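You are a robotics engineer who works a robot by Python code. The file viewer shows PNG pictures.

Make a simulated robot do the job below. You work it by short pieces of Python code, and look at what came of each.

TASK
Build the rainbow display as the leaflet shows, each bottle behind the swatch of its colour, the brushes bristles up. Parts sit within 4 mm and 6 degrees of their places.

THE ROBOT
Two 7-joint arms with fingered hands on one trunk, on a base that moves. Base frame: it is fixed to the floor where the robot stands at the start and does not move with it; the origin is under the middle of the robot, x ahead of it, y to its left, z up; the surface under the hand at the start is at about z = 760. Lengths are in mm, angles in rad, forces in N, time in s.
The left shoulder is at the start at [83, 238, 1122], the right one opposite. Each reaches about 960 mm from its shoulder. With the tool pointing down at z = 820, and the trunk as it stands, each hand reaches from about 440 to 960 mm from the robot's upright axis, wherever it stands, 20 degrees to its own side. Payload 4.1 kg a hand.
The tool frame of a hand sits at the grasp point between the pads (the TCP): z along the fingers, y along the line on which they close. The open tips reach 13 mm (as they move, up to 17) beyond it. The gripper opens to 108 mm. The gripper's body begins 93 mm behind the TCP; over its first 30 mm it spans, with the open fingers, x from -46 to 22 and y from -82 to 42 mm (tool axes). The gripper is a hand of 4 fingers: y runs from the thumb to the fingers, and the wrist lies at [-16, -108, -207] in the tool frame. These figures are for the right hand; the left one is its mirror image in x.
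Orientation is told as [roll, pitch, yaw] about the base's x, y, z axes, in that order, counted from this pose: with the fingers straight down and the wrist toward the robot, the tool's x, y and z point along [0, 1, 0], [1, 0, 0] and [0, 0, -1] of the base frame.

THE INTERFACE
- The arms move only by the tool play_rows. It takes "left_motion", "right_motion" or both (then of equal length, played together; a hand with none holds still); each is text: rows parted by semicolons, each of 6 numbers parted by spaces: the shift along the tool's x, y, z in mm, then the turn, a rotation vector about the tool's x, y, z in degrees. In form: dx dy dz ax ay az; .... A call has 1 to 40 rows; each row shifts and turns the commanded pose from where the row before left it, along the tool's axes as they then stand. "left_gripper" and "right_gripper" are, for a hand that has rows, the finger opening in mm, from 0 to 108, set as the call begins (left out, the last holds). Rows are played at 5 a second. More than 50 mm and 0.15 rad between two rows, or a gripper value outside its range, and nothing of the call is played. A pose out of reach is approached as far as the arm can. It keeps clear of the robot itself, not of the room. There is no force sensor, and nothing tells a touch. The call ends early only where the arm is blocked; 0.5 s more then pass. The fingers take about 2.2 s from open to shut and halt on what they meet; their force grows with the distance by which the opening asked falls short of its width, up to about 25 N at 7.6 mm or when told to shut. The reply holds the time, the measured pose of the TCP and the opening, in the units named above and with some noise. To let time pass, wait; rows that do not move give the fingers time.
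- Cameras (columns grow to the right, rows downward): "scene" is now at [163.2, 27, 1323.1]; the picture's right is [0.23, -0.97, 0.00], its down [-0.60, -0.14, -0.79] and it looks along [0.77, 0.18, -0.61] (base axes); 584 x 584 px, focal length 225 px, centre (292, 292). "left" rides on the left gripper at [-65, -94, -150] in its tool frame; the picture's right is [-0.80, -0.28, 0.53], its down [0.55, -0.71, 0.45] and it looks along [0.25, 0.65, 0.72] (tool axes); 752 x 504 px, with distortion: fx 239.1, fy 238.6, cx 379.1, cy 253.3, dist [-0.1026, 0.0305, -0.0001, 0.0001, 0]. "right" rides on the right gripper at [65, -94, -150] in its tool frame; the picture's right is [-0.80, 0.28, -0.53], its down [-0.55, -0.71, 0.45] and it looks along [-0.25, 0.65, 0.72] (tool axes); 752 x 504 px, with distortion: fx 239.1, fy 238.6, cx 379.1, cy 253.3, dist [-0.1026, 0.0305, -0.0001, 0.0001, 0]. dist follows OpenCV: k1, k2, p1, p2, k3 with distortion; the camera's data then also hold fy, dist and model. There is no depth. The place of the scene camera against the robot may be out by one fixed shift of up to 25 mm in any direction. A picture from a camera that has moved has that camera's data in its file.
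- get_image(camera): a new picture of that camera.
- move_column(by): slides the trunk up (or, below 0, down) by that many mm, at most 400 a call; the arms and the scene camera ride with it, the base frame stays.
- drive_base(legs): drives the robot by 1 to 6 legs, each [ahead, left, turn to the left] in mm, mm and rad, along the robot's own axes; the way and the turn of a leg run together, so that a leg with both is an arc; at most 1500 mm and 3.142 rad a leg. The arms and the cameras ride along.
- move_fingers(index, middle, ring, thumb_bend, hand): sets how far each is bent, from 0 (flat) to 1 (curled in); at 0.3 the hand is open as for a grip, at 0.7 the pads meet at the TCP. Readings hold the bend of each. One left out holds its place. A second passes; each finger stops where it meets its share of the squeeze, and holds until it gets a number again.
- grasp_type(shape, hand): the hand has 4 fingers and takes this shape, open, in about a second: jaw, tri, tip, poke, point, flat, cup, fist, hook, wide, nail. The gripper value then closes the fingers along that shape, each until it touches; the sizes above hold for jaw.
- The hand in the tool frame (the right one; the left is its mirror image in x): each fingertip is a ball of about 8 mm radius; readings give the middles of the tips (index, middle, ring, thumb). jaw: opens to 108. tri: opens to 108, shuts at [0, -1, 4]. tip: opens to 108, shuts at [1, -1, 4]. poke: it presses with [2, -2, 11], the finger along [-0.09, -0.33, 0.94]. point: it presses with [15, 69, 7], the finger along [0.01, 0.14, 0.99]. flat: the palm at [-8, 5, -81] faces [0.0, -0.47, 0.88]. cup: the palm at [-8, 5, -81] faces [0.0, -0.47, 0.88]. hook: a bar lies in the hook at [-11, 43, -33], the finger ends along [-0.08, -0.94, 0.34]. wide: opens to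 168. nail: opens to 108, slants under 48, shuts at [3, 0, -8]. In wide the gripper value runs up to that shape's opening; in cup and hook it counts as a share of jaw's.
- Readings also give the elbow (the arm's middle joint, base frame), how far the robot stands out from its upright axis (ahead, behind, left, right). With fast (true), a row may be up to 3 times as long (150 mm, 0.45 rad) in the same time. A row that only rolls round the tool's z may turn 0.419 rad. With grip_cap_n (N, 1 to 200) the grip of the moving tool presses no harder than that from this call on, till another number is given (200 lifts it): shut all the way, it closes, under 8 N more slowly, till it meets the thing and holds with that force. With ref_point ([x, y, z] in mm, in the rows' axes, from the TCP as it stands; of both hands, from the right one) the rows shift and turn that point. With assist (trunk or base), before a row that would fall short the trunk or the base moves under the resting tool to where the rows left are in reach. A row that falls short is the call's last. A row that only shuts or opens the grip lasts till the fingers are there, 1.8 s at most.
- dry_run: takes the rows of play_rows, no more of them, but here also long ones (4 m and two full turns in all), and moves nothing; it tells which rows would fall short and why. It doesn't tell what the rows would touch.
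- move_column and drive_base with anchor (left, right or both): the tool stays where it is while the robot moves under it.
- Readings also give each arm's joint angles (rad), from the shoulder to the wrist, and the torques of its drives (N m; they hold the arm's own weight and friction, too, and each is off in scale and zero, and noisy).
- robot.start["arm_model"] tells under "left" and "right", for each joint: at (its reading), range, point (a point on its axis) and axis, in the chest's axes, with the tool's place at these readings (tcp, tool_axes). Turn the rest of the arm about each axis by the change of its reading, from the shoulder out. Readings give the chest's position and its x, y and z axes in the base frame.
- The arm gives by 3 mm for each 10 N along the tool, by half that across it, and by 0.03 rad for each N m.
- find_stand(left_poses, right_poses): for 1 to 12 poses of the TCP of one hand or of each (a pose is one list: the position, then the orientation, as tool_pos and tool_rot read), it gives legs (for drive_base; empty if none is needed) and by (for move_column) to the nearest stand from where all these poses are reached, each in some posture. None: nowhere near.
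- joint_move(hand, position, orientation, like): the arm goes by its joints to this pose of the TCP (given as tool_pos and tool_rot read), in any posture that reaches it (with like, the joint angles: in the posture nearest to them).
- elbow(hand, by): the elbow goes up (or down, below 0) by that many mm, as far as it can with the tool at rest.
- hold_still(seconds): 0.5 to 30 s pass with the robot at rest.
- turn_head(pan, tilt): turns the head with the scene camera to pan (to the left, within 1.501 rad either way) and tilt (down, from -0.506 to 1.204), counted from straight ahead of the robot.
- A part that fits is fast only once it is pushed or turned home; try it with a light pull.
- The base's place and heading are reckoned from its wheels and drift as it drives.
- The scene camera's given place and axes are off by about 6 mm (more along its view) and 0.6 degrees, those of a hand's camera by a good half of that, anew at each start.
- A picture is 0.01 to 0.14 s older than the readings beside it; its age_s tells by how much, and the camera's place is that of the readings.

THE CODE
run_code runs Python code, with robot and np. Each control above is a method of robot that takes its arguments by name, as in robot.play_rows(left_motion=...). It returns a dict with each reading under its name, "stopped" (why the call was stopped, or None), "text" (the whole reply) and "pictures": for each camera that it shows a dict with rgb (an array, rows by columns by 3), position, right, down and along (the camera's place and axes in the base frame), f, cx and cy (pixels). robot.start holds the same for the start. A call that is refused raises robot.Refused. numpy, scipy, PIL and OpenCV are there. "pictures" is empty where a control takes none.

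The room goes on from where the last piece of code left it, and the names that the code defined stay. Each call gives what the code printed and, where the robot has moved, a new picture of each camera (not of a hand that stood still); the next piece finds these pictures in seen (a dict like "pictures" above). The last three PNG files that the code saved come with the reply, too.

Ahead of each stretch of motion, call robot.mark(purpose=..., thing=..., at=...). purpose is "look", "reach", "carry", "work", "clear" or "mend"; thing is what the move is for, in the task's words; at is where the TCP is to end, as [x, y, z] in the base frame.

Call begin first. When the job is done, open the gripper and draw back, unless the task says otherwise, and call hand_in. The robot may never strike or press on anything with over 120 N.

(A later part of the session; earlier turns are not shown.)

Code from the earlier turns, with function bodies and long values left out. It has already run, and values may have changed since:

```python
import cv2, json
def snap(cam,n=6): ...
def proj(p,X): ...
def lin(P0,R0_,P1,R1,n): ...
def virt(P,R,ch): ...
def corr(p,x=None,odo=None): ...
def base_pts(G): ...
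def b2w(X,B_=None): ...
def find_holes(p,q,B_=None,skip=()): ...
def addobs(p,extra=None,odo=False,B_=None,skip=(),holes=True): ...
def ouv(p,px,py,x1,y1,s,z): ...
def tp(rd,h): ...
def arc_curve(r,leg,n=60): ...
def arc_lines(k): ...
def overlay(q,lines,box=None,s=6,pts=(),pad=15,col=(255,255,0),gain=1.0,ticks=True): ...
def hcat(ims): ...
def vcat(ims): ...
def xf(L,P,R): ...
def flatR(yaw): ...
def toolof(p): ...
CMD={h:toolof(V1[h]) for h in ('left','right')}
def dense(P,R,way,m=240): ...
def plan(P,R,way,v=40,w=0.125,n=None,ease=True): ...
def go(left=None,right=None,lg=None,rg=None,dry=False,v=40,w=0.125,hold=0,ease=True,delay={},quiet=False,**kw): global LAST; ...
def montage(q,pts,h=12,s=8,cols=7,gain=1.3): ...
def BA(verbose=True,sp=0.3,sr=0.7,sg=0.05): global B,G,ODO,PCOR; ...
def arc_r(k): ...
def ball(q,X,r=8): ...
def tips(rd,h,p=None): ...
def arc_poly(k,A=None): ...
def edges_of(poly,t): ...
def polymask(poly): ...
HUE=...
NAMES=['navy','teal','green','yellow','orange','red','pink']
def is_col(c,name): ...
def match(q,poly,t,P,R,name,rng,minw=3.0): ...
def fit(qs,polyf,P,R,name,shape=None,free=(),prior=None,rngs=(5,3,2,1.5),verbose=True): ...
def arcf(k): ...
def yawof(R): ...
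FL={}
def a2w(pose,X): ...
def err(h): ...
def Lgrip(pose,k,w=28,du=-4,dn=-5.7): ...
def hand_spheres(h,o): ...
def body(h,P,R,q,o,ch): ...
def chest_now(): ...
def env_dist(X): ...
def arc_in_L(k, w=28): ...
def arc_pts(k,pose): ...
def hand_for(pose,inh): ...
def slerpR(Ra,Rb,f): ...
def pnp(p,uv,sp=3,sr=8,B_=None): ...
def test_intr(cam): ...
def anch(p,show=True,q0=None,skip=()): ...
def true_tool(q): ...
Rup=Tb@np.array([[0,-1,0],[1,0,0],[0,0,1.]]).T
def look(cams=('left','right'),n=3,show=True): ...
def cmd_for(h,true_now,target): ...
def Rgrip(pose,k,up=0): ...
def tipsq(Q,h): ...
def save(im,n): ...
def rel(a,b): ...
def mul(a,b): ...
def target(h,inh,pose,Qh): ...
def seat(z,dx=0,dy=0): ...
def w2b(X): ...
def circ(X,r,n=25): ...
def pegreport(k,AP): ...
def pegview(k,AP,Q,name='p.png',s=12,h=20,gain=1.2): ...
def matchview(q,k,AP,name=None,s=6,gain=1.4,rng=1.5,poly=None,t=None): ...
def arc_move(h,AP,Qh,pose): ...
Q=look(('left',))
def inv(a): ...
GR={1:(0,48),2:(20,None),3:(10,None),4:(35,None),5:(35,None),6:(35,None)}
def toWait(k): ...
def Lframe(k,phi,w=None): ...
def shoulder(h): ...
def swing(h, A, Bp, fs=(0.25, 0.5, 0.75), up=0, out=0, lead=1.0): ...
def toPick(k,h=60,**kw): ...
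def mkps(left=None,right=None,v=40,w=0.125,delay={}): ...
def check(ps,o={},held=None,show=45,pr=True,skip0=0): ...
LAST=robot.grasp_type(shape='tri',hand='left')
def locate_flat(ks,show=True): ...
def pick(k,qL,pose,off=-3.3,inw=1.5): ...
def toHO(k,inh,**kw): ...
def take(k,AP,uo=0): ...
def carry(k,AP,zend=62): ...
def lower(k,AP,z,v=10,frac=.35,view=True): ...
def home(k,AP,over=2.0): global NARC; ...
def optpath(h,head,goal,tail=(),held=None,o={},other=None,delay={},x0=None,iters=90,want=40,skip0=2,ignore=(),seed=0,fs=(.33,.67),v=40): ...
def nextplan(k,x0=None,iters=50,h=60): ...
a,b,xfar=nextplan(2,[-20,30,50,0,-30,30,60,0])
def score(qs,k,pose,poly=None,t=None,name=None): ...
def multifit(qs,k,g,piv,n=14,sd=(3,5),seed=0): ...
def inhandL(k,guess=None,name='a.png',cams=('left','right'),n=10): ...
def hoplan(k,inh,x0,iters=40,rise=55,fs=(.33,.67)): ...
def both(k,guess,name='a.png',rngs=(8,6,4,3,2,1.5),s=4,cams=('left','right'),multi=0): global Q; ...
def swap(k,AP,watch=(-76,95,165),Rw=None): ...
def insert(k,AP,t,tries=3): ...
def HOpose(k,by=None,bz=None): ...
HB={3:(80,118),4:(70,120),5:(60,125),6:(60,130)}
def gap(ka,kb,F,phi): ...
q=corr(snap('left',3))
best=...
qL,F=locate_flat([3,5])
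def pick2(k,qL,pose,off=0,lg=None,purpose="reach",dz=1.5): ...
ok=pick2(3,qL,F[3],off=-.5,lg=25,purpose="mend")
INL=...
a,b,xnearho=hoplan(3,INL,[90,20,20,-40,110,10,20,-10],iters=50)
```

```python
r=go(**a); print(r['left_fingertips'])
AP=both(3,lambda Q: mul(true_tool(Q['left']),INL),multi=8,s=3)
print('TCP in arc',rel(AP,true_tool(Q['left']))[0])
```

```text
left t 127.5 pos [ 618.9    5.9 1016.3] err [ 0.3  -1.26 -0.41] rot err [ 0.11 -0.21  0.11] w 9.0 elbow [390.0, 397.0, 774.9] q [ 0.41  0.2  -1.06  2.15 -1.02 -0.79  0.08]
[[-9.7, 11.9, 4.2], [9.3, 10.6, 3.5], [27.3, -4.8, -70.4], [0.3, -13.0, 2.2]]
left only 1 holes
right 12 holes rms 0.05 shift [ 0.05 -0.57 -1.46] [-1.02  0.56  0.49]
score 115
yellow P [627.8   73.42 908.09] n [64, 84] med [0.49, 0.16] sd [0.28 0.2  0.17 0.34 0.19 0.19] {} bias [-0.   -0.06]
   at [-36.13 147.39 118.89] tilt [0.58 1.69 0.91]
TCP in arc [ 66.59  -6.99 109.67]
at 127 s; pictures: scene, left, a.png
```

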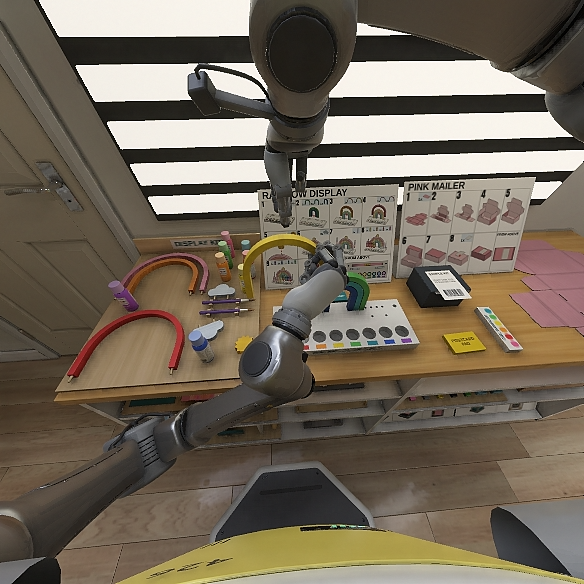

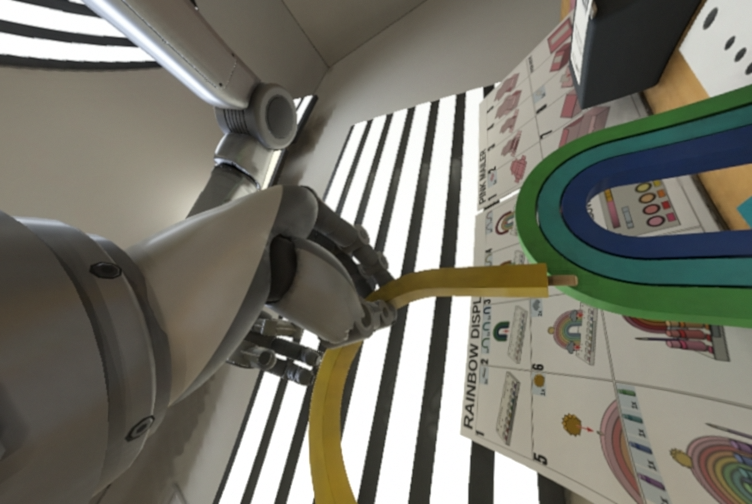

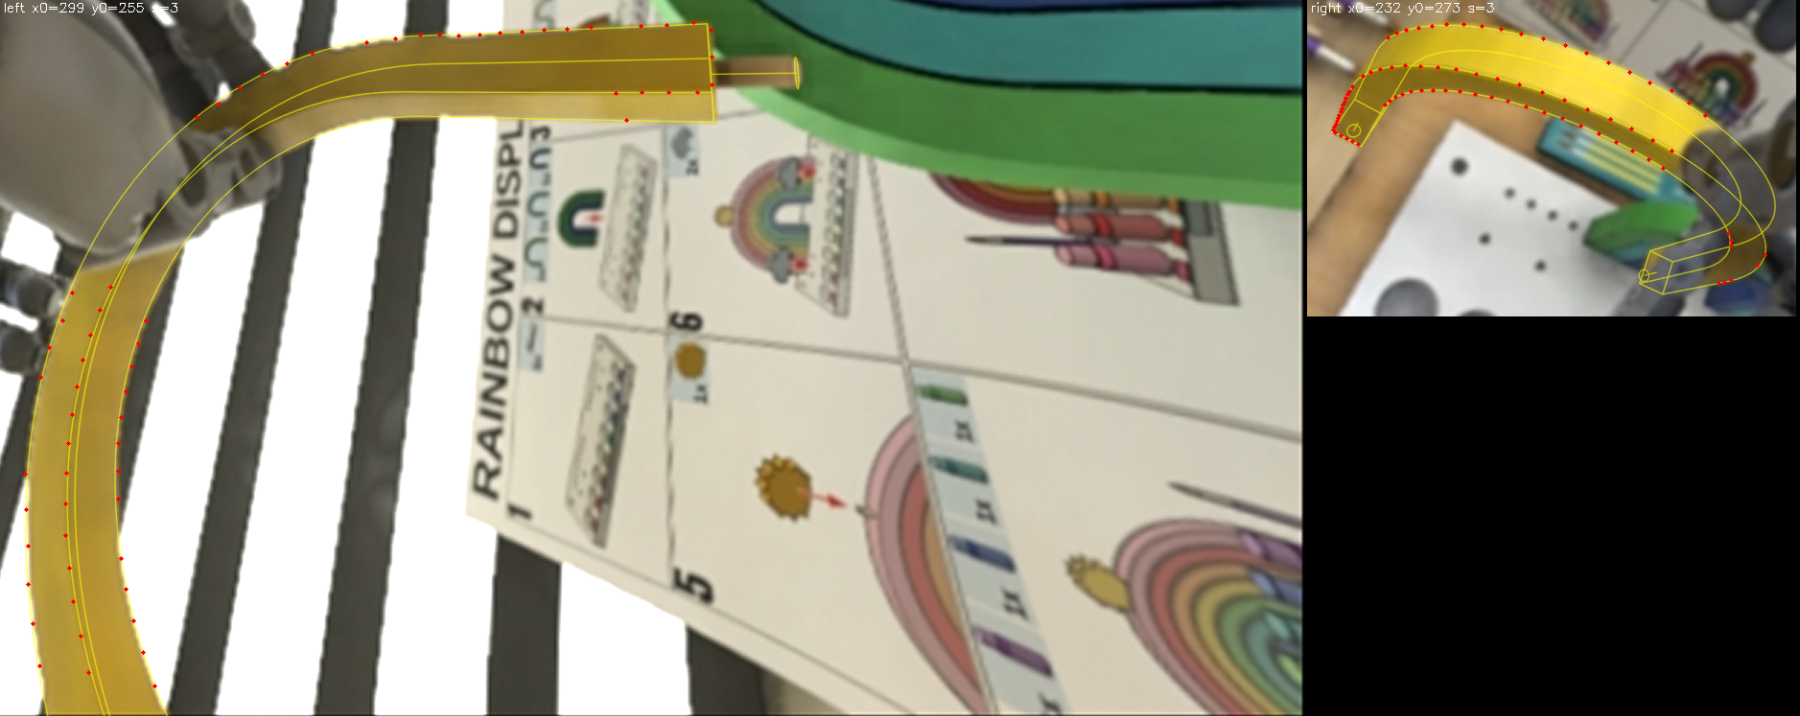

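```python
HUE['yellow']=(46,11,.5)
AP,t=take(3,AP)
if np.abs(t[[0,1,3],2]).max()<3.5 and abs(t[3,1]+t[0,1])<6: AP=swap(3,AP,watch=(-80,95,170))
```

```text
6 clear: {'hands': (31, 5, 1010)} {'right': (0.34, 'j', 6, 'row', 0)} {'right': [1.77, 0.82, -1.19, 1.95, -1.82, 1.59, -1.65]}
right t 129.9 pos [ 633.5   73.3 1056.3] err [-0.14 -0.39  0.78] rot err [-0.15 -0.02 -0.22] w 33.8 elbow [506.1, -263.0, 1259.1] q [ 1.74  0.81 -1.13  1.96 -1.83  1.65 -1.65]
left only 0 holes
right 12 holes rms 0.05 shift [-0.31 -1.25 -0.58] [-1.36  1.19  0.1 ]
yellow P [628.77  70.63 906.06] n [97, 93] med [0.25, 0.22] sd [0.25 0.12 0.12 0.19 0.21 0.19] {} bias [-0.15 -0.18]
   at [-34.85 144.73 116.86] tilt [-0.87  1.1   1.12]
tips about the top [[-11.1, 24.4, 0.9], [7.3, 25.1, 0.5], [26.4, -7.1, 64.2], [0.6, -24.4, 2.1]]
right t 131.4 pos [ 633.4   72.9 1056.3] err [-0.24 -0.79  0.78] rot err [-0.15 -0.02 -0.22] w 9.8 elbow [506.1, -263.0, 1259.1] q [ 1.74  0.81 -1.13  1.96 -1.83  1.65 -1.65]
[[10.1, 11.9, 3.8], [-9.1, 12.5, 4.3], [-27.7, -6.9, -65.0], [0.3, -15.8, 3.6]]
9 clear: {'left-table': (38, 8, 32), 'held-rainbow': (17, 2, 246), 'held-hand': (22, 2, 0)} {'left': (0.19, 'j', 4, 'row', 8)} {'left': [0.52, 0.36, -1.3, 2.33, -0.71, -1.13, -0.46]}
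left t 135.2 pos [578.3  26.5 959.9] err [0.14 0.03 0.7 ] rot err [ 0.05 -0.08  0.11] w 27.9 elbow [432.7, 440.3, 801.8] q [ 0.52  0.35 -1.31  2.33 -0.72 -1.15 -0.48]
left 25 holes rms 0.11 shift [ 0.75 -0.23 -0.55] [-4.43 -2.9   2.31]
right 17 holes rms 0.06 shift [-0.49  0.28 -0.47] [0.09 0.33 1.74]
yellow P [625.15  72.06 905.75] n [102, 133] med [0.22, 0.22] sd [0.16 0.17 0.13 0.34 0.16 0.13] {} bias [ 0.15 -0.12]
   at [-38.61 145.72 116.55] tilt [-0.98  2.03  3.01]
tips about the top [[-9.1, 13.9, 2.2], [10.1, 13.7, 1.3], [28.7, -4.6, 76.3], [-0.4, -14.2, 1.9]]
at 135 s; pictures: scene, right, left, a.png
```

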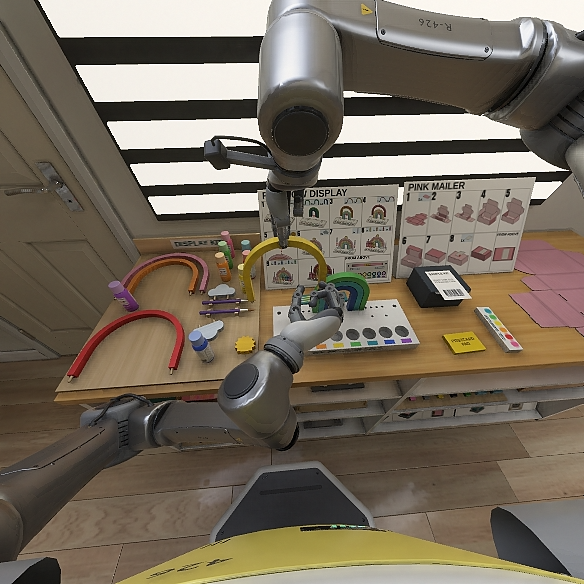

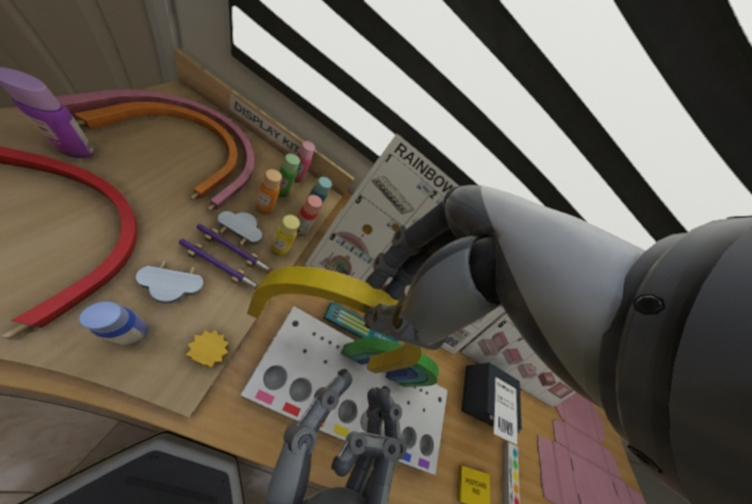

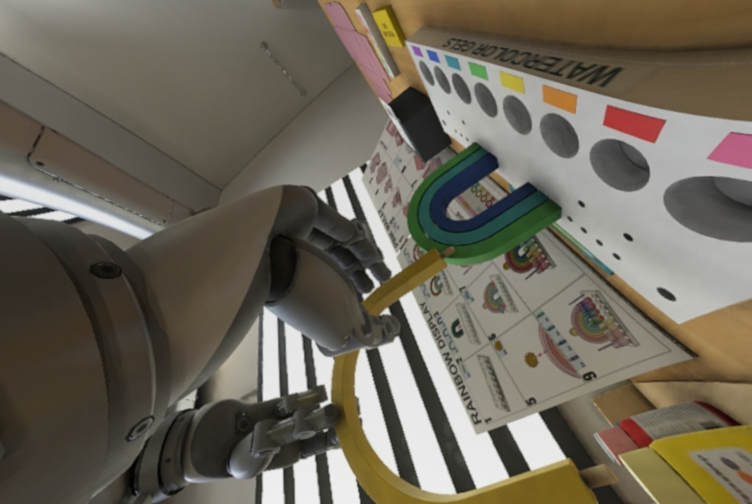

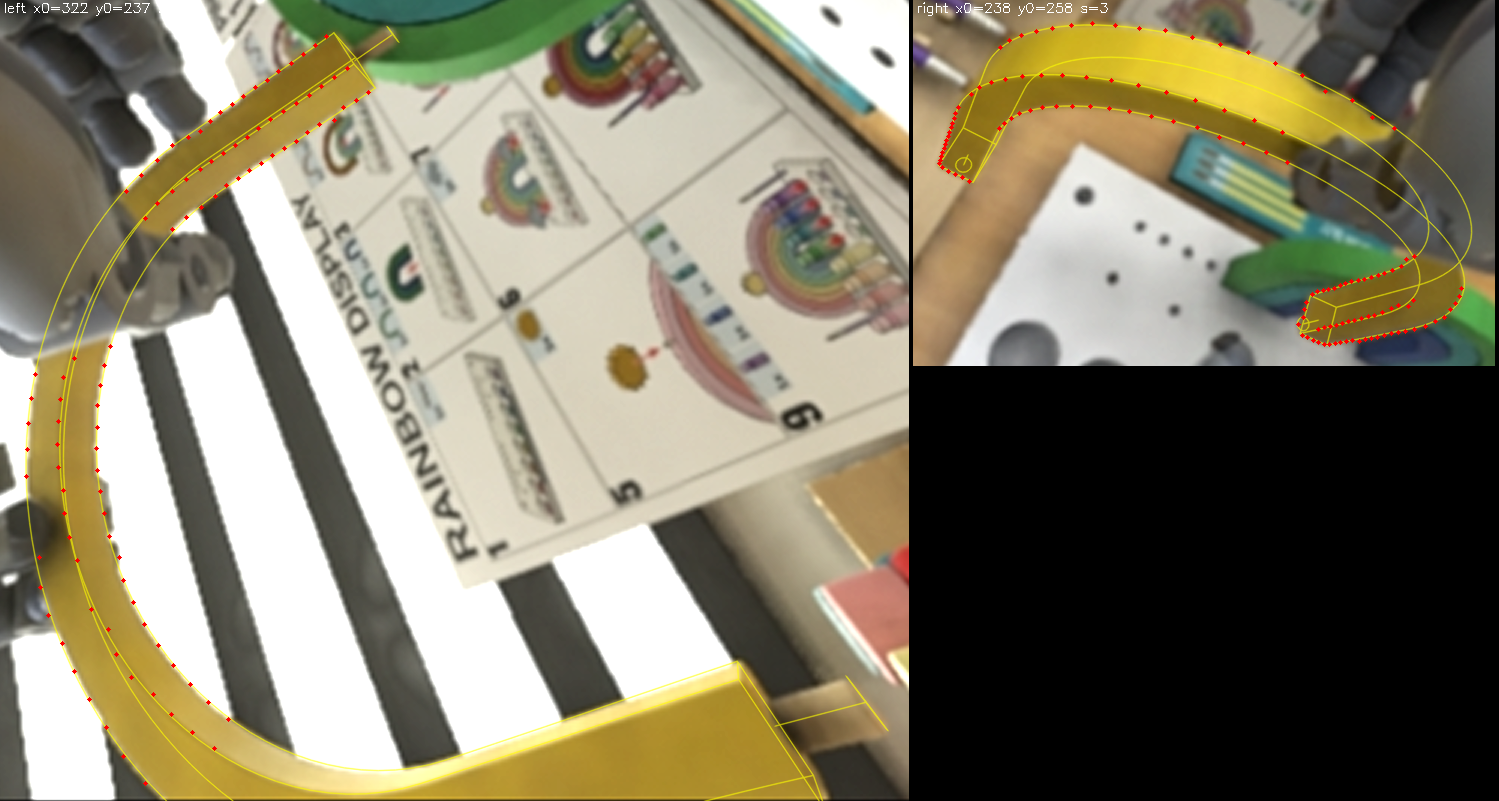

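```python
def carry(k,AP,zend=70):
    c=w2b(AP[0]); zin=max(100,61.5+.45*arc_r(k)+8); z0=c[2]
    pts=[((-36,c[1]*.5,z0+(zin-z0)*.3+3),.8),((-28,8,max(zin+6,z0*.5+zin*.5)),1),((-3,0,zin-4),1),((0,0,zin-22),1),((0,0,zend),1)]
    way=[arc_move('right',AP,Q['right'],(b2w(p),slerpR(AP[1],Rup,f))) for p,f in pts]
    inh=rel(true_tool(Q['right']),AP)
    b,_=check(mkps(right=way,v=22),{'right':16},('right',arc_pts(k,inh)))
    robot.mark(purpose="carry",thing=NAMES[k]+" arc",at=Rgrip(seat(0),k)[0].tolist())
    r=go(right=way,v=22)
    AP=both(k,lambda Q: mul(true_tool(Q['right']),inh),rngs=(6,4,3,2,1.5),s=3); pegreport(k,AP); return AP
AP=carry(3,AP,72)
AP,t=lower(3,AP,17.5)
```

```text
12 clear: {'held-rainbow': (2, 11, 0), 'held-hand': (30, 5, 15)} {'right': (0.38, 'j', 6, 'row', 0)} {'right': [1.57, 1.2, -1.2, 2.08, -1.9, 1.4, -1.83]}
right t 138.1 pos [ 648.1  -79.3 1011. ] err [-1.45 -1.63 -0.13] rot err [0.02 0.15 0.08] w 10.0 elbow [413.5, -390.1, 1216.4] q [ 1.5   1.2  -1.1   2.09 -1.91  1.45 -1.85]
left 24 holes rms 0.10 shift [ 0.91  0.04 -0.46] [-3.37 -3.57  2.16]
right 20 holes rms 0.06 shift [-0.29  0.35 -0.2 ] [ 0.23 -0.16 -0.32]
yellow P [646.43 -80.08 860.34] n [130, 132] med [0.12, 0.14] sd [0.13 0.13 0.15 0.19 0.12 0.1 ] {} bias [0.06 0.02]
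   at [ 0.16 -2.93 71.15] tilt [-0.8   0.03 -2.87]
peg tips vs holes (ahead,left,up): L [ 4.28 -3.24 55.69] R [-4.   -3.01 58.  ] tilt deg [-0.8   0.03 -2.87]
right t 140.2 pos [647.3 -76.2 959.7] err [-2.08  0.55  2.21] rot err [ 0.28 -0.08 -0.09] w 9.9 elbow [413.5, -398.0, 1188.4] q [ 1.4   1.19 -1.14  2.14 -2.02  1.36 -1.83]
[21.83, 6.4, 10.75, -0.08, -0.02, -0.39, 0.1]
left 24 holes rms 0.10 shift [ 0.9   0.14 -0.38] [-3.26 -3.8   2.02]
right 18 holes rms 0.07 shift [ 1.06 -0.81 -1.  ] [0.39 0.05 0.49]
yellow P [647.56 -77.09 807.06] n [135, 104] med [0.2, 0.17] sd [0.23 0.18 0.14 0.25 0.18 0.12] {} bias [-0.12 -0.24]
   at [ 0.93  0.18 17.86] tilt [-0.37 -0.71 -0.45]
peg tips vs holes (ahead,left,up): L [1.76 0.08 3.03] R [0.45 0.09 4.08] tilt deg [-0.37 -0.71 -0.45]
at 140 s; pictures: scene, right, a.png, p.png
```

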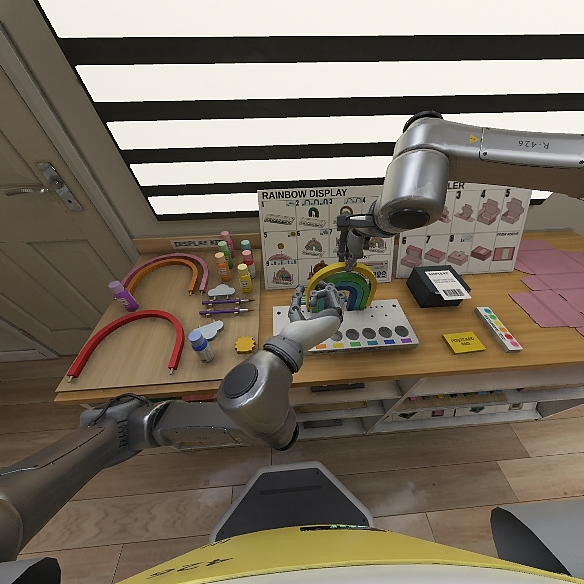

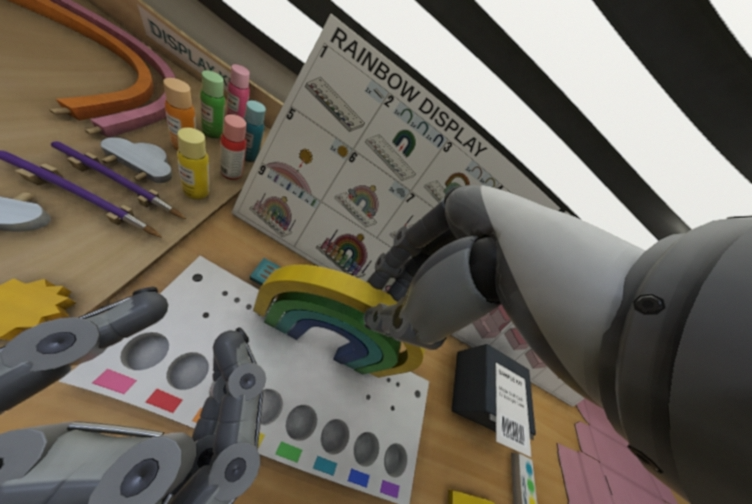

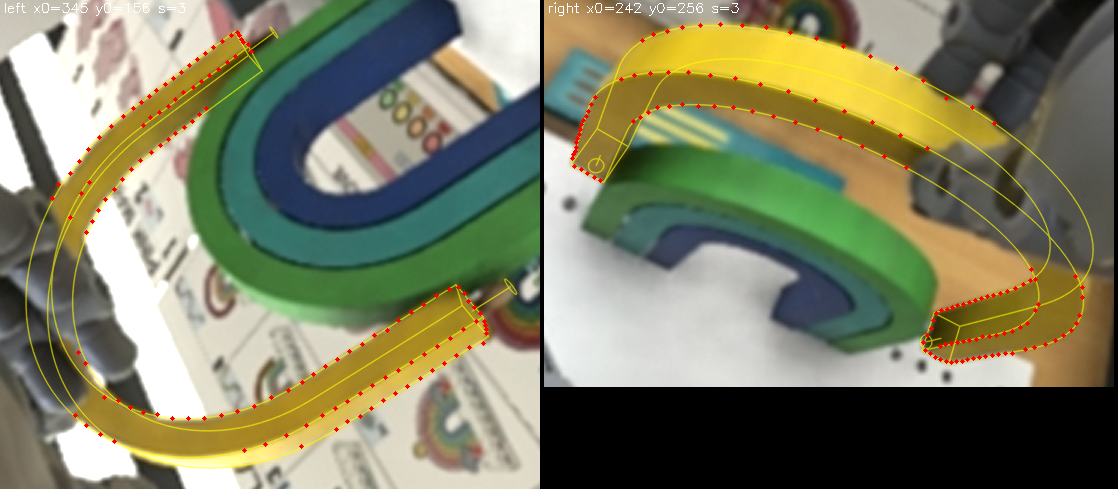

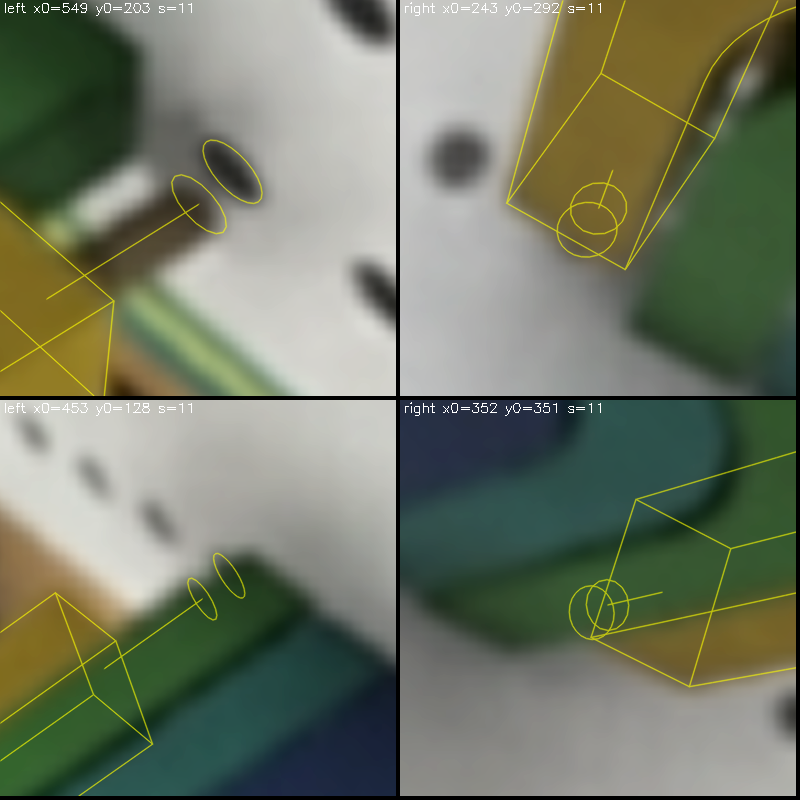

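```python
AP,t,ok=insert(3,AP,t); print(ok)
if ok: AP=home(3,AP)
```

```text
right t 141.3 pos [648.2 -78.7 957.2] err [-1.97 -0.72  0.92] rot err [-0.   -0.29 -0.08] w 9.9 elbow [407.4, -402.6, 1189.1] q [ 1.4   1.2  -1.14  2.13 -2.01  1.34 -1.85]
[21.02, 5.95, 10.69, -0.06, -0.01, -0.3, 0.07]
left 24 holes rms 0.09 shift [ 0.89  0.12 -0.37] [-3.21 -3.69  2.05]
right 18 holes rms 0.07 shift [ 0.13  0.28 -0.24] [0.16 0.   1.4 ]
yellow P [647.41 -78.29 805.57] n [137, 104] med [0.19, 0.16] sd [0.23 0.18 0.15 0.26 0.18 0.12] {} bias [-0.12 -0.26]
   at [ 0.92 -1.03 16.38] tilt [-0.18 -0.22  0.  ]
peg tips vs holes (ahead,left,up): L [ 0.97 -1.08  1.82] R [ 0.97 -1.08  2.33] tilt deg [-0.18 -0.22  0.  ]
right t 142.2 pos [648.9 -79.2 958.3] err [-0.99 -1.83  2.6 ] rot err [ 0.08  0.12 -0.2 ] w 10.1 elbow [408.6, -401.5, 1188.8] q [ 1.4   1.2  -1.14  2.12 -2.    1.34 -1.86]
[21.55, 6.25, 10.36, 0.2, -0.1, -0.58, 0.09]
left 24 holes rms 0.09 shift [ 0.92  0.13 -0.37] [-3.17 -3.74  2.01]
right 17 holes rms 0.06 shift [ 0.79  0.35 -0.1 ] [-1.12 -0.19  0.63]
yellow P [646.22 -77.92 805.88] n [137, 104] med [0.19, 0.15] sd [0.23 0.17 0.15 0.26 0.18 0.11] {} bias [-0.12 -0.24]
   at [-0.3  -0.8  16.69] tilt [-0.06  0.54  0.  ]
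peg tips vs holes (ahead,left,up): L [-0.44 -0.81  2.29] R [-0.43 -0.81  2.48] tilt deg [-0.06  0.54  0.  ]
right t 143.9 pos [646.6 -77.8 949.6] err [-2.25 -1.19  0.56] rot err [ 0.02  0.04 -0.08] w 10.0 elbow [412.8, -399.3, 1184.1] q [ 1.38  1.19 -1.14  2.13 -2.02  1.34 -1.84]
[21.39, 6.67, 10.74, 0.7, 0.04, -0.27, -0.02]
left 23 holes rms 0.09 shift [ 0.93  0.17 -0.37] [-3.13 -3.84  1.84]
right 18 holes rms 0.07 shift [ 0.68  0.62 -1.09] [ 1.14 -0.7   0.38]
yellow P [646.32 -77.28 798.76] n [131, 98] med [0.13, 0.19] sd [0.25 0.17 0.11 0.2  0.18 0.12] {} bias [-0.18 -0.27]
   at [-0.28 -0.16  9.56] tilt [-0.13 -0.41  0.11]
peg tips vs holes (ahead,left,up): L [-0.33 -0.19 -4.93] R [-0.02 -0.19 -4.55] tilt deg [-0.13 -0.41  0.11]
True
right t 145.2 pos [646.8 -77.7 939.5] err [-2.05 -1.09  1.62] rot err [-0.11 -0.12 -0.19] w 9.2 elbow [412.2, -398.8, 1176.9] q [ 1.37  1.19 -1.15  2.14 -2.05  1.33 -1.83]
[16.86, 5.87, 7.32, 1.33, 0.87, -0.42, -0.04]
left 22 holes rms 0.11 shift [ 0.89  0.14 -0.41] [-3.24 -3.7   2.01]
right 17 holes rms 0.07 shift [-0.02 -0.39 -0.49] [-1.    0.22 -0.63]
yellow P [646.74 -76.81 789.68] n [119, 95] med [0.12, 0.14] sd [0.21 0.15 0.12 0.19 0.16 0.11] {} bias [-0.17 -0.13]
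   at [0.09 0.37 0.48] tilt [-0.08 -0.39  0.49]
peg tips vs holes (ahead,left,up): L [ -0.53   0.34 -13.94] R [  0.9    0.35 -13.7 ] tilt deg [-0.08 -0.39  0.49]
left 23 holes rms 0.10 shift [ 0.83  0.11 -0.37] [-3.26 -3.65  2.01]
right 17 holes rms 0.07 shift [ 1.59  0.86 -1.04] [0.08 0.19 0.31]
yellow P [646.6  -76.73 789.69] n [119, 95] med [0.14, 0.13] sd [0.2  0.14 0.12 0.18 0.15 0.11] {} bias [-0.16 -0.06]
   at [-0.06  0.42  0.49] tilt [-0.05 -0.1   0.45]
peg tips vs holes (ahead,left,up): L [ -0.69   0.41 -13.88] R [  0.62   0.41 -13.75] tilt deg [-0.05 -0.1   0.45]
at 147 s; pictures: scene, right, p.png, a.png
```

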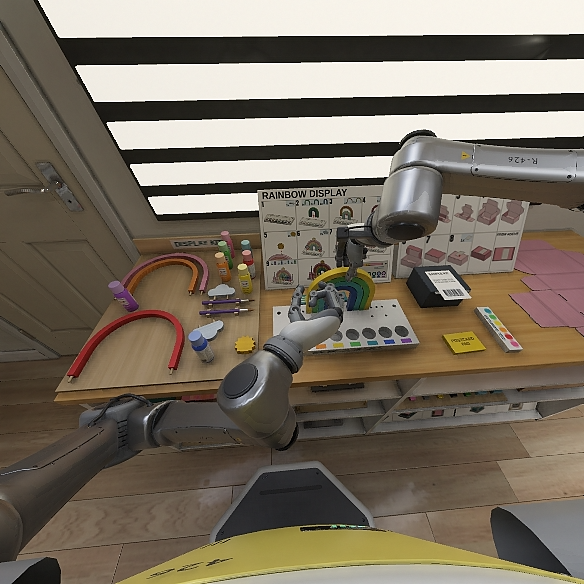

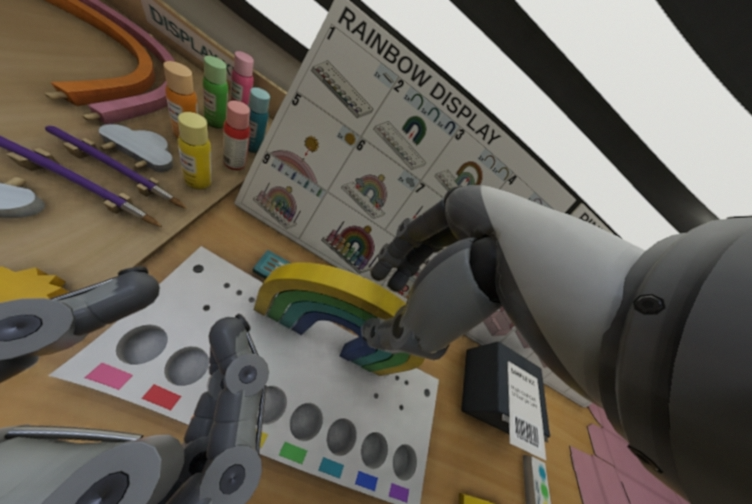

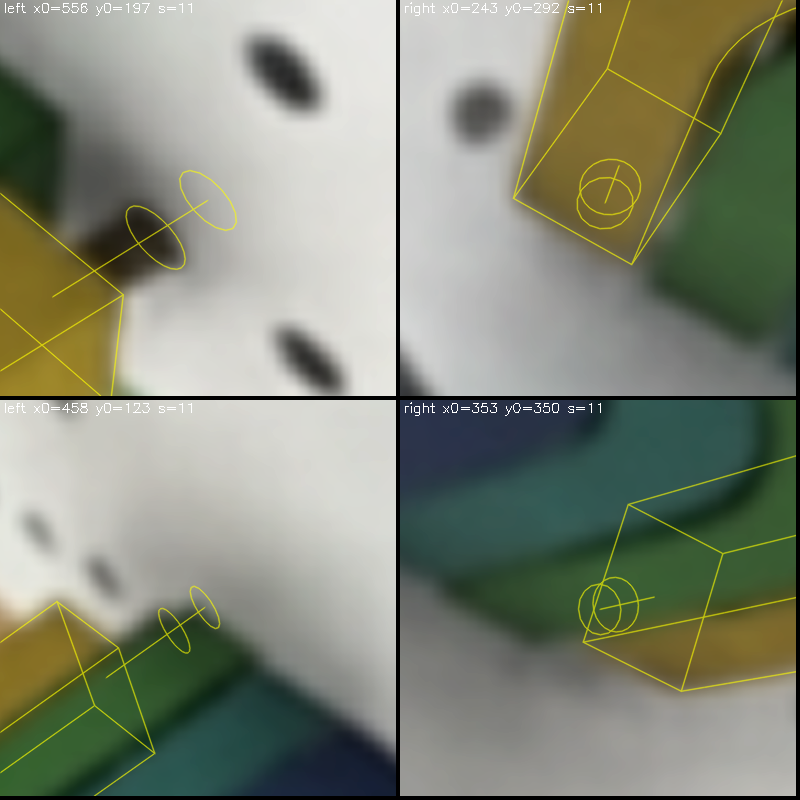

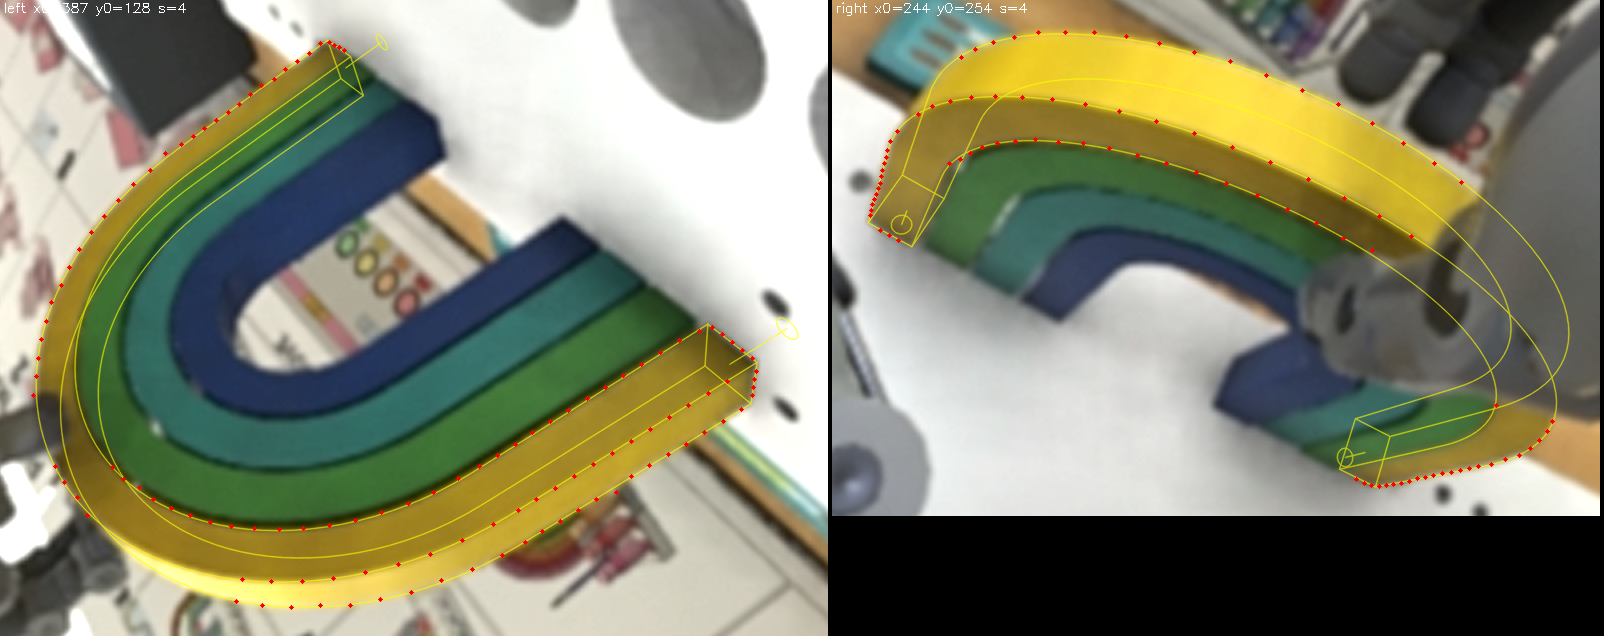

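```python
def HOpose(k,by=None,bz=None):
    Lf=Lframe(k,*GR[k]); return b2w([-37,(HB[k][0] if by is None else by)+Lf[0][0],HB[k][1] if bz is None else bz]),Rup
GR.update({4:(42,None),5:(48,None),6:(52,None)})
def insert(k,AP,t,tries=3,tol=1.6):
    robot.mark(purpose="work",thing=NAMES[k]+" arc",at=Rgrip(seat(0),k)[0].tolist())
    E=lambda t: max(np.hypot(*t[0][:2]),np.hypot(*t[1][:2]))
    for i in range(tries):
        if E(t)<tol: break
        AP,t=lower(k,AP,max(15.8,w2b(AP[0])[2]-1.2),v=2,frac=.5)
    if E(t)>=tol: return AP,t,False
    AP,t=lower(k,AP,10.5,v=2.2,frac=.15)
    return AP,t,max(t[0][2],t[1][2])<-2
a,b,xfar=nextplan(4,xfar,iters=35)
```

```text
x [46.0, 15.0, 33.0, -29.0, 24.0, 12.0, 37.0, 3.0] cost 48.3
22 clear: {'left-table': (37, 2, 32), 'right-rainbow': (19, 2, 15)} {'left': (0.16, 'j', 4, 'row', 3), 'right': (0.38, 'j', 6, 'row', 19)} {'left': [1.02, 0.83, -0.71, 1.2, 1.46, -1.15, -0.46], 'right': [1.91, 0.87, -1.19, 1.9, -1.7, 1.62, -1.69]}
22 rows: every row is in reach
at 147 s; pictures: scene
```

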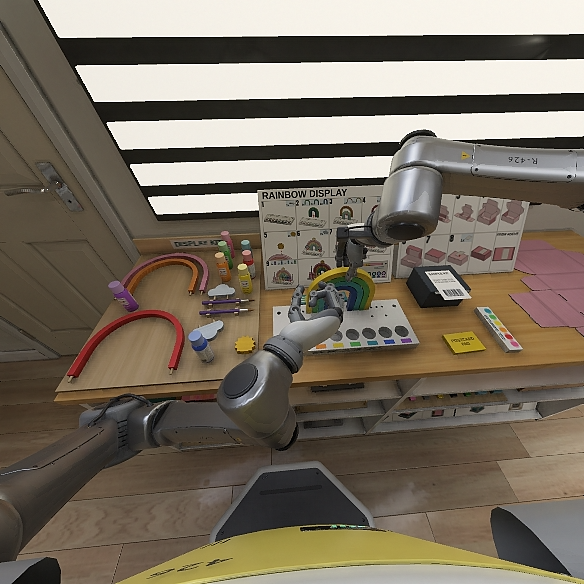

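```python
robot.mark(purpose="reach",thing="orange arc",at=mul(FL[4],Lframe(4,*GR[4]))[0].tolist())
r=go(**a,lg=23); print(r['left_fingertips'])
qL,F=locate_flat([4,6]); print([round(gap(4,6,F,p),1) for p in (0,20,42,60)])
```

```text
left t 152.3 pos [936.9 362.  848.7] err [-1.81 -1.19  2.2 ] rot err [-0.09 -0.07 -0.28] w 22.7 elbow [554.2, 557.4, 1022.5] q [ 0.99  0.83 -0.66  1.24  1.42 -1.17 -0.44]
right t 152.3 pos [ 625.4   70.1 1125.3] err [-1.08  0.52  2.  ] rot err [0.01 0.11 0.06] w 32.0 elbow [491.1, -265.4, 1297.3] q [ 1.84  0.85 -1.07  1.92 -1.74  1.71 -1.7 ]
[[-9.4, 18.7, 5.0], [9.8, 19.0, 6.0], [27.0, -7.2, -59.8], [0.0, -19.4, 2.8]]
orange P [823.71 447.92 778.3 ] n [144] med [0.11] sd [0.29 0.3  1.12 0.55 0.93 0.28] {} bias [-0.32]
    moved [ 0.65 -0.11 -0.7 ] -6.729074968057598
pink P [824.79 444.64 781.74] n [22] med [0.14] sd [1.43 0.56 1.2  0.71 0.69 1.05] {} bias [1.98]
    moved [ 2.49 -0.86  2.74] -8.103736598341024
[22.8, 23.0, 22.6, 21.7]
at 152 s; pictures: scene, right, left, a.png
```

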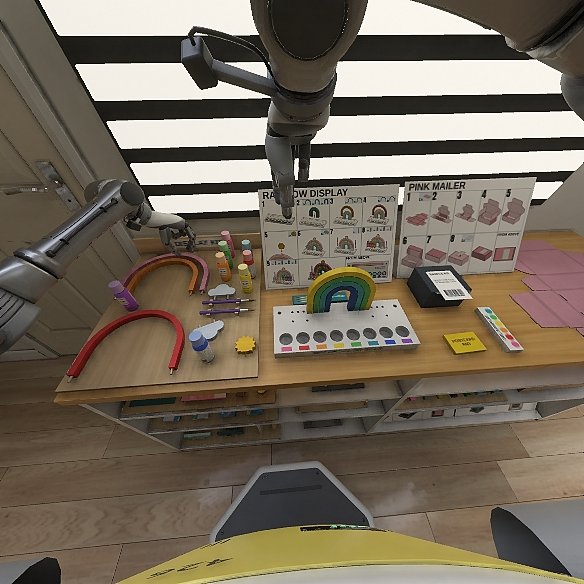

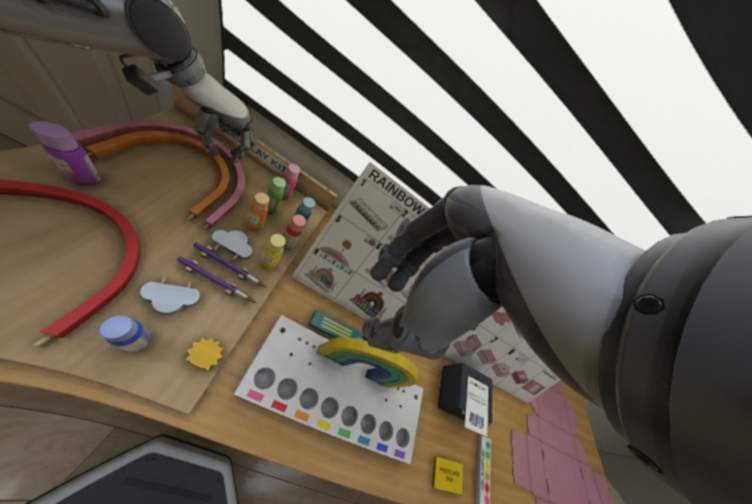

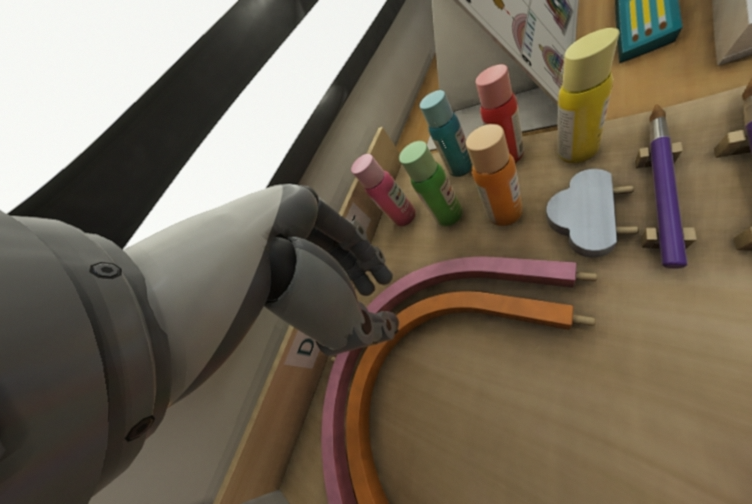

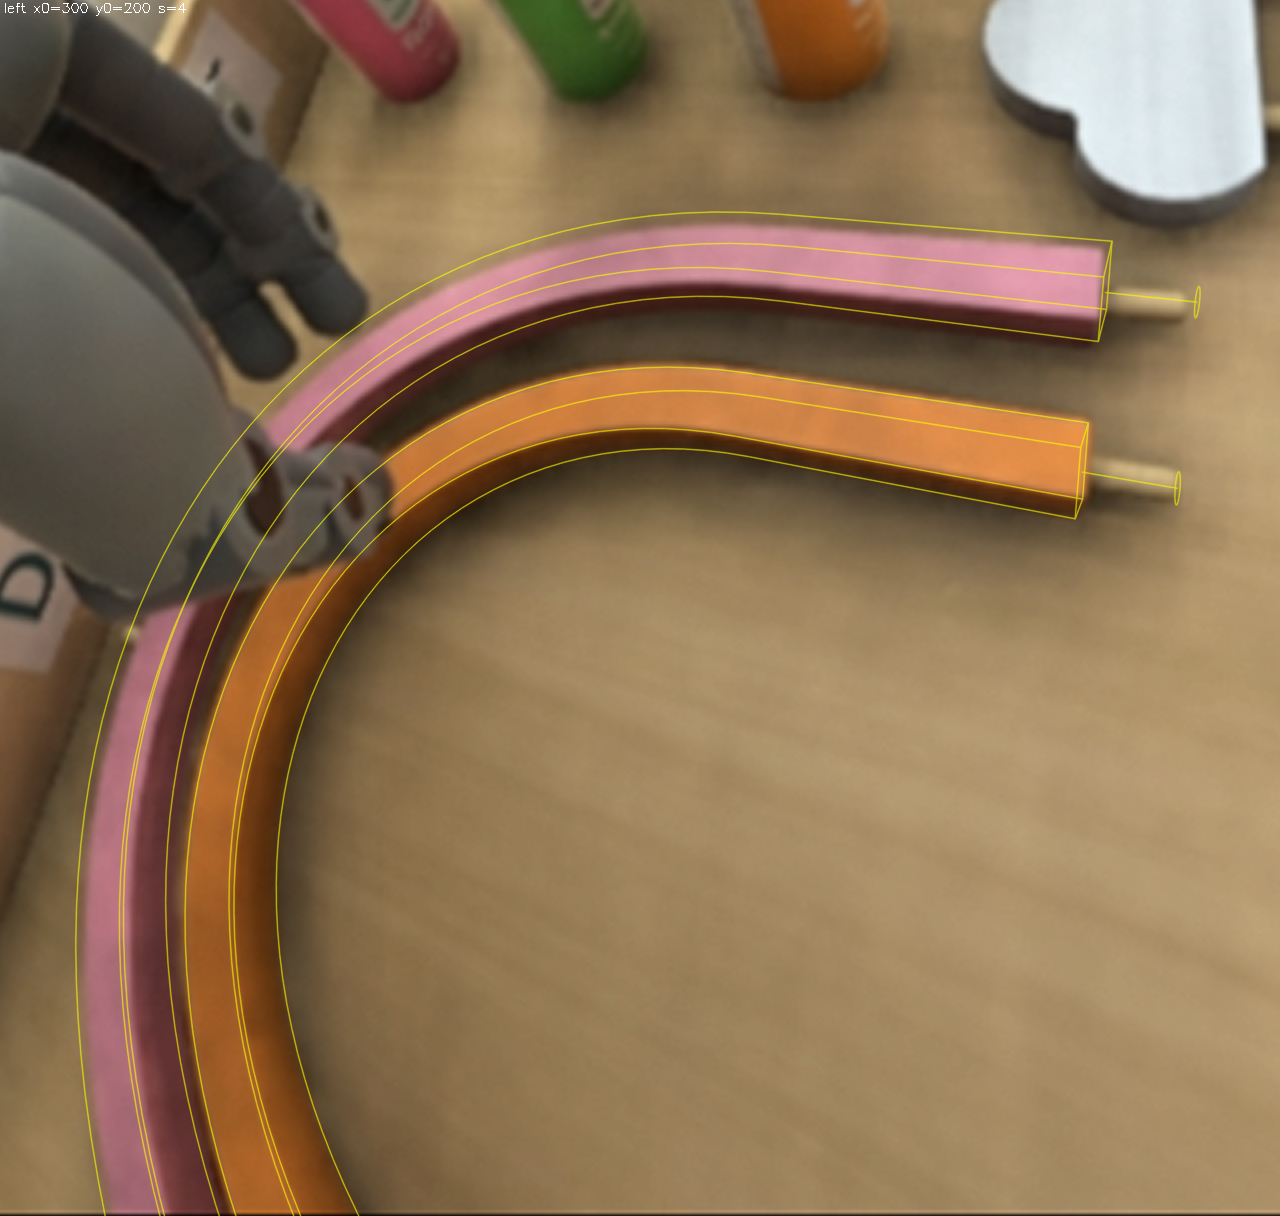

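```python
uvp=np.round(proj(qL,a2w(FL[6],[131.2,-8.6,30]))).astype(int); print(cv2.cvtColor(qL['rgb'][uvp[1]-1:uvp[1]+14:2,uvp[0]][:,None].astype(np.float32)/255,cv2.COLOR_RGB2HSV)[:,0])
HUE['pink']=(346,20,.15)
P,R,A=fit([qL],arcf(6),FL[6][0]+[1,0,-1],FL[6][1],'pink',prior=[5,5,1,.3,.3,2],rngs=(3,2,1.5)); F[6]=(P,flatR(yawof(R))); g_=gap(4,6,F,42); print(g_)
ok=pick2(4,qL,F[4],off=7.1+min(g_,21)/2-19.3)
if ok: INL=inhandL(4)
```

```text
[[346.25   0.31   0.6 ]
 [346.25   0.32   0.6 ]
 [347.23   0.31   0.6 ]
 [345.96   0.31   0.59]
 [347.44   0.3    0.56]
 [  0.     0.44   0.28]
 [ 10.     0.6    0.2 ]
 [ 11.11   0.6    0.18]]
pink P [822.55 445.06 777.92] n [82] med [0.09] sd [0.77 0.61 0.86 0.59 0.93 0.55] {} bias [-0.23]
19.706532025697374
left t 154.3 pos [941.2 360.3 792.2] err [-0.39 -1.19  7.61] rot err [-0.25 -0.71  0.1 ] w 22.7 elbow [552.4, 543.2, 996.7] q [ 0.95  0.76 -0.67  1.16  1.39 -1.09 -0.5 ]
[[-8.8, 18.0, 4.2], [9.5, 14.4, 3.4], [27.0, -7.2, -59.8], [0.0, -19.4, 2.8]] [19.37, 8.34, 5.15, 2.77, -0.35, 0.27, -0.05]
TCP n -13.896156882880746
at 154 s; pictures: scene, left
```

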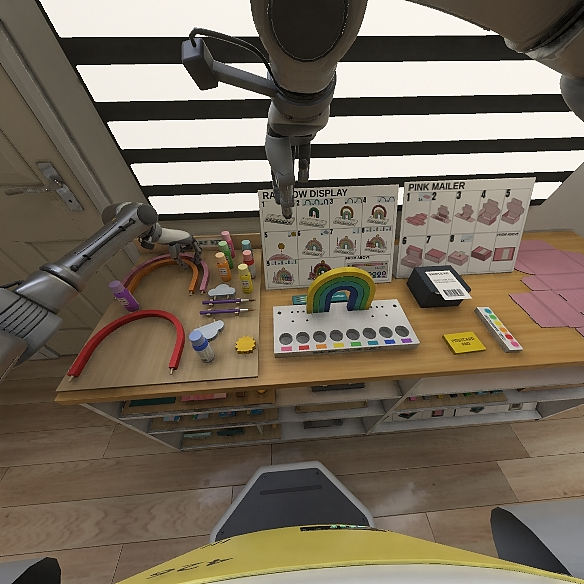

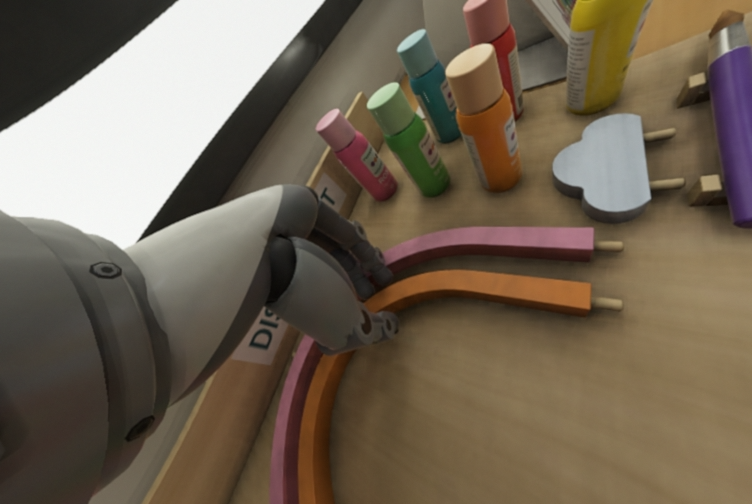

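```python
FL[4]=F[4]; FL[6]=F[6]
qL,F=locate_flat([4,6],show=False)
TL_=true_tool(qL); X=np.array(LAST['left_fingertips'])@TL_[1].T+TL_[0]
for k in (4,6):
    x=(X-F[k][0])@F[k][1]; print(k,'radial',np.hypot(x[:,0],x[:,2]-61.5)-arc_r(k),'n',x[:,1])
qR=corr(snap('right',4)); c=proj(qR,X[1]).astype(int)
save(hcat([overlay(qL,[],box=(330,240,420,340),s=9,gain=2.2),overlay(qR,[],box=(c[0]-35,c[1]-45,c[0]+35,c[1]+25),s=12,gain=2.2)]),'a.png')
```

```text
orange P [822.82 447.43 777.66] n [121] med [0.11] sd [0.27 0.24 0.73 0.4  0.63 0.24] {} bias [-0.41]
    moved [-0.89 -0.48 -0.65] -6.815337820509356
pink P [822.07 445.17 777.91] n [63] med [0.08] sd [0.67 0.66 0.68 0.71 0.64 0.52] {} bias [-0.35]
    moved [-0.49  0.11 -0.02] -6.804292372566273
4 radial [ 17.53  13.89  -4.85 -20.26] n [-10.03 -10.87 -73.97 -11.17]
6 radial [-16.41 -19.74 -38.03 -54.05] n [ -9.78 -10.62 -73.72 -10.92]
at 154 s; pictures: a.png
```

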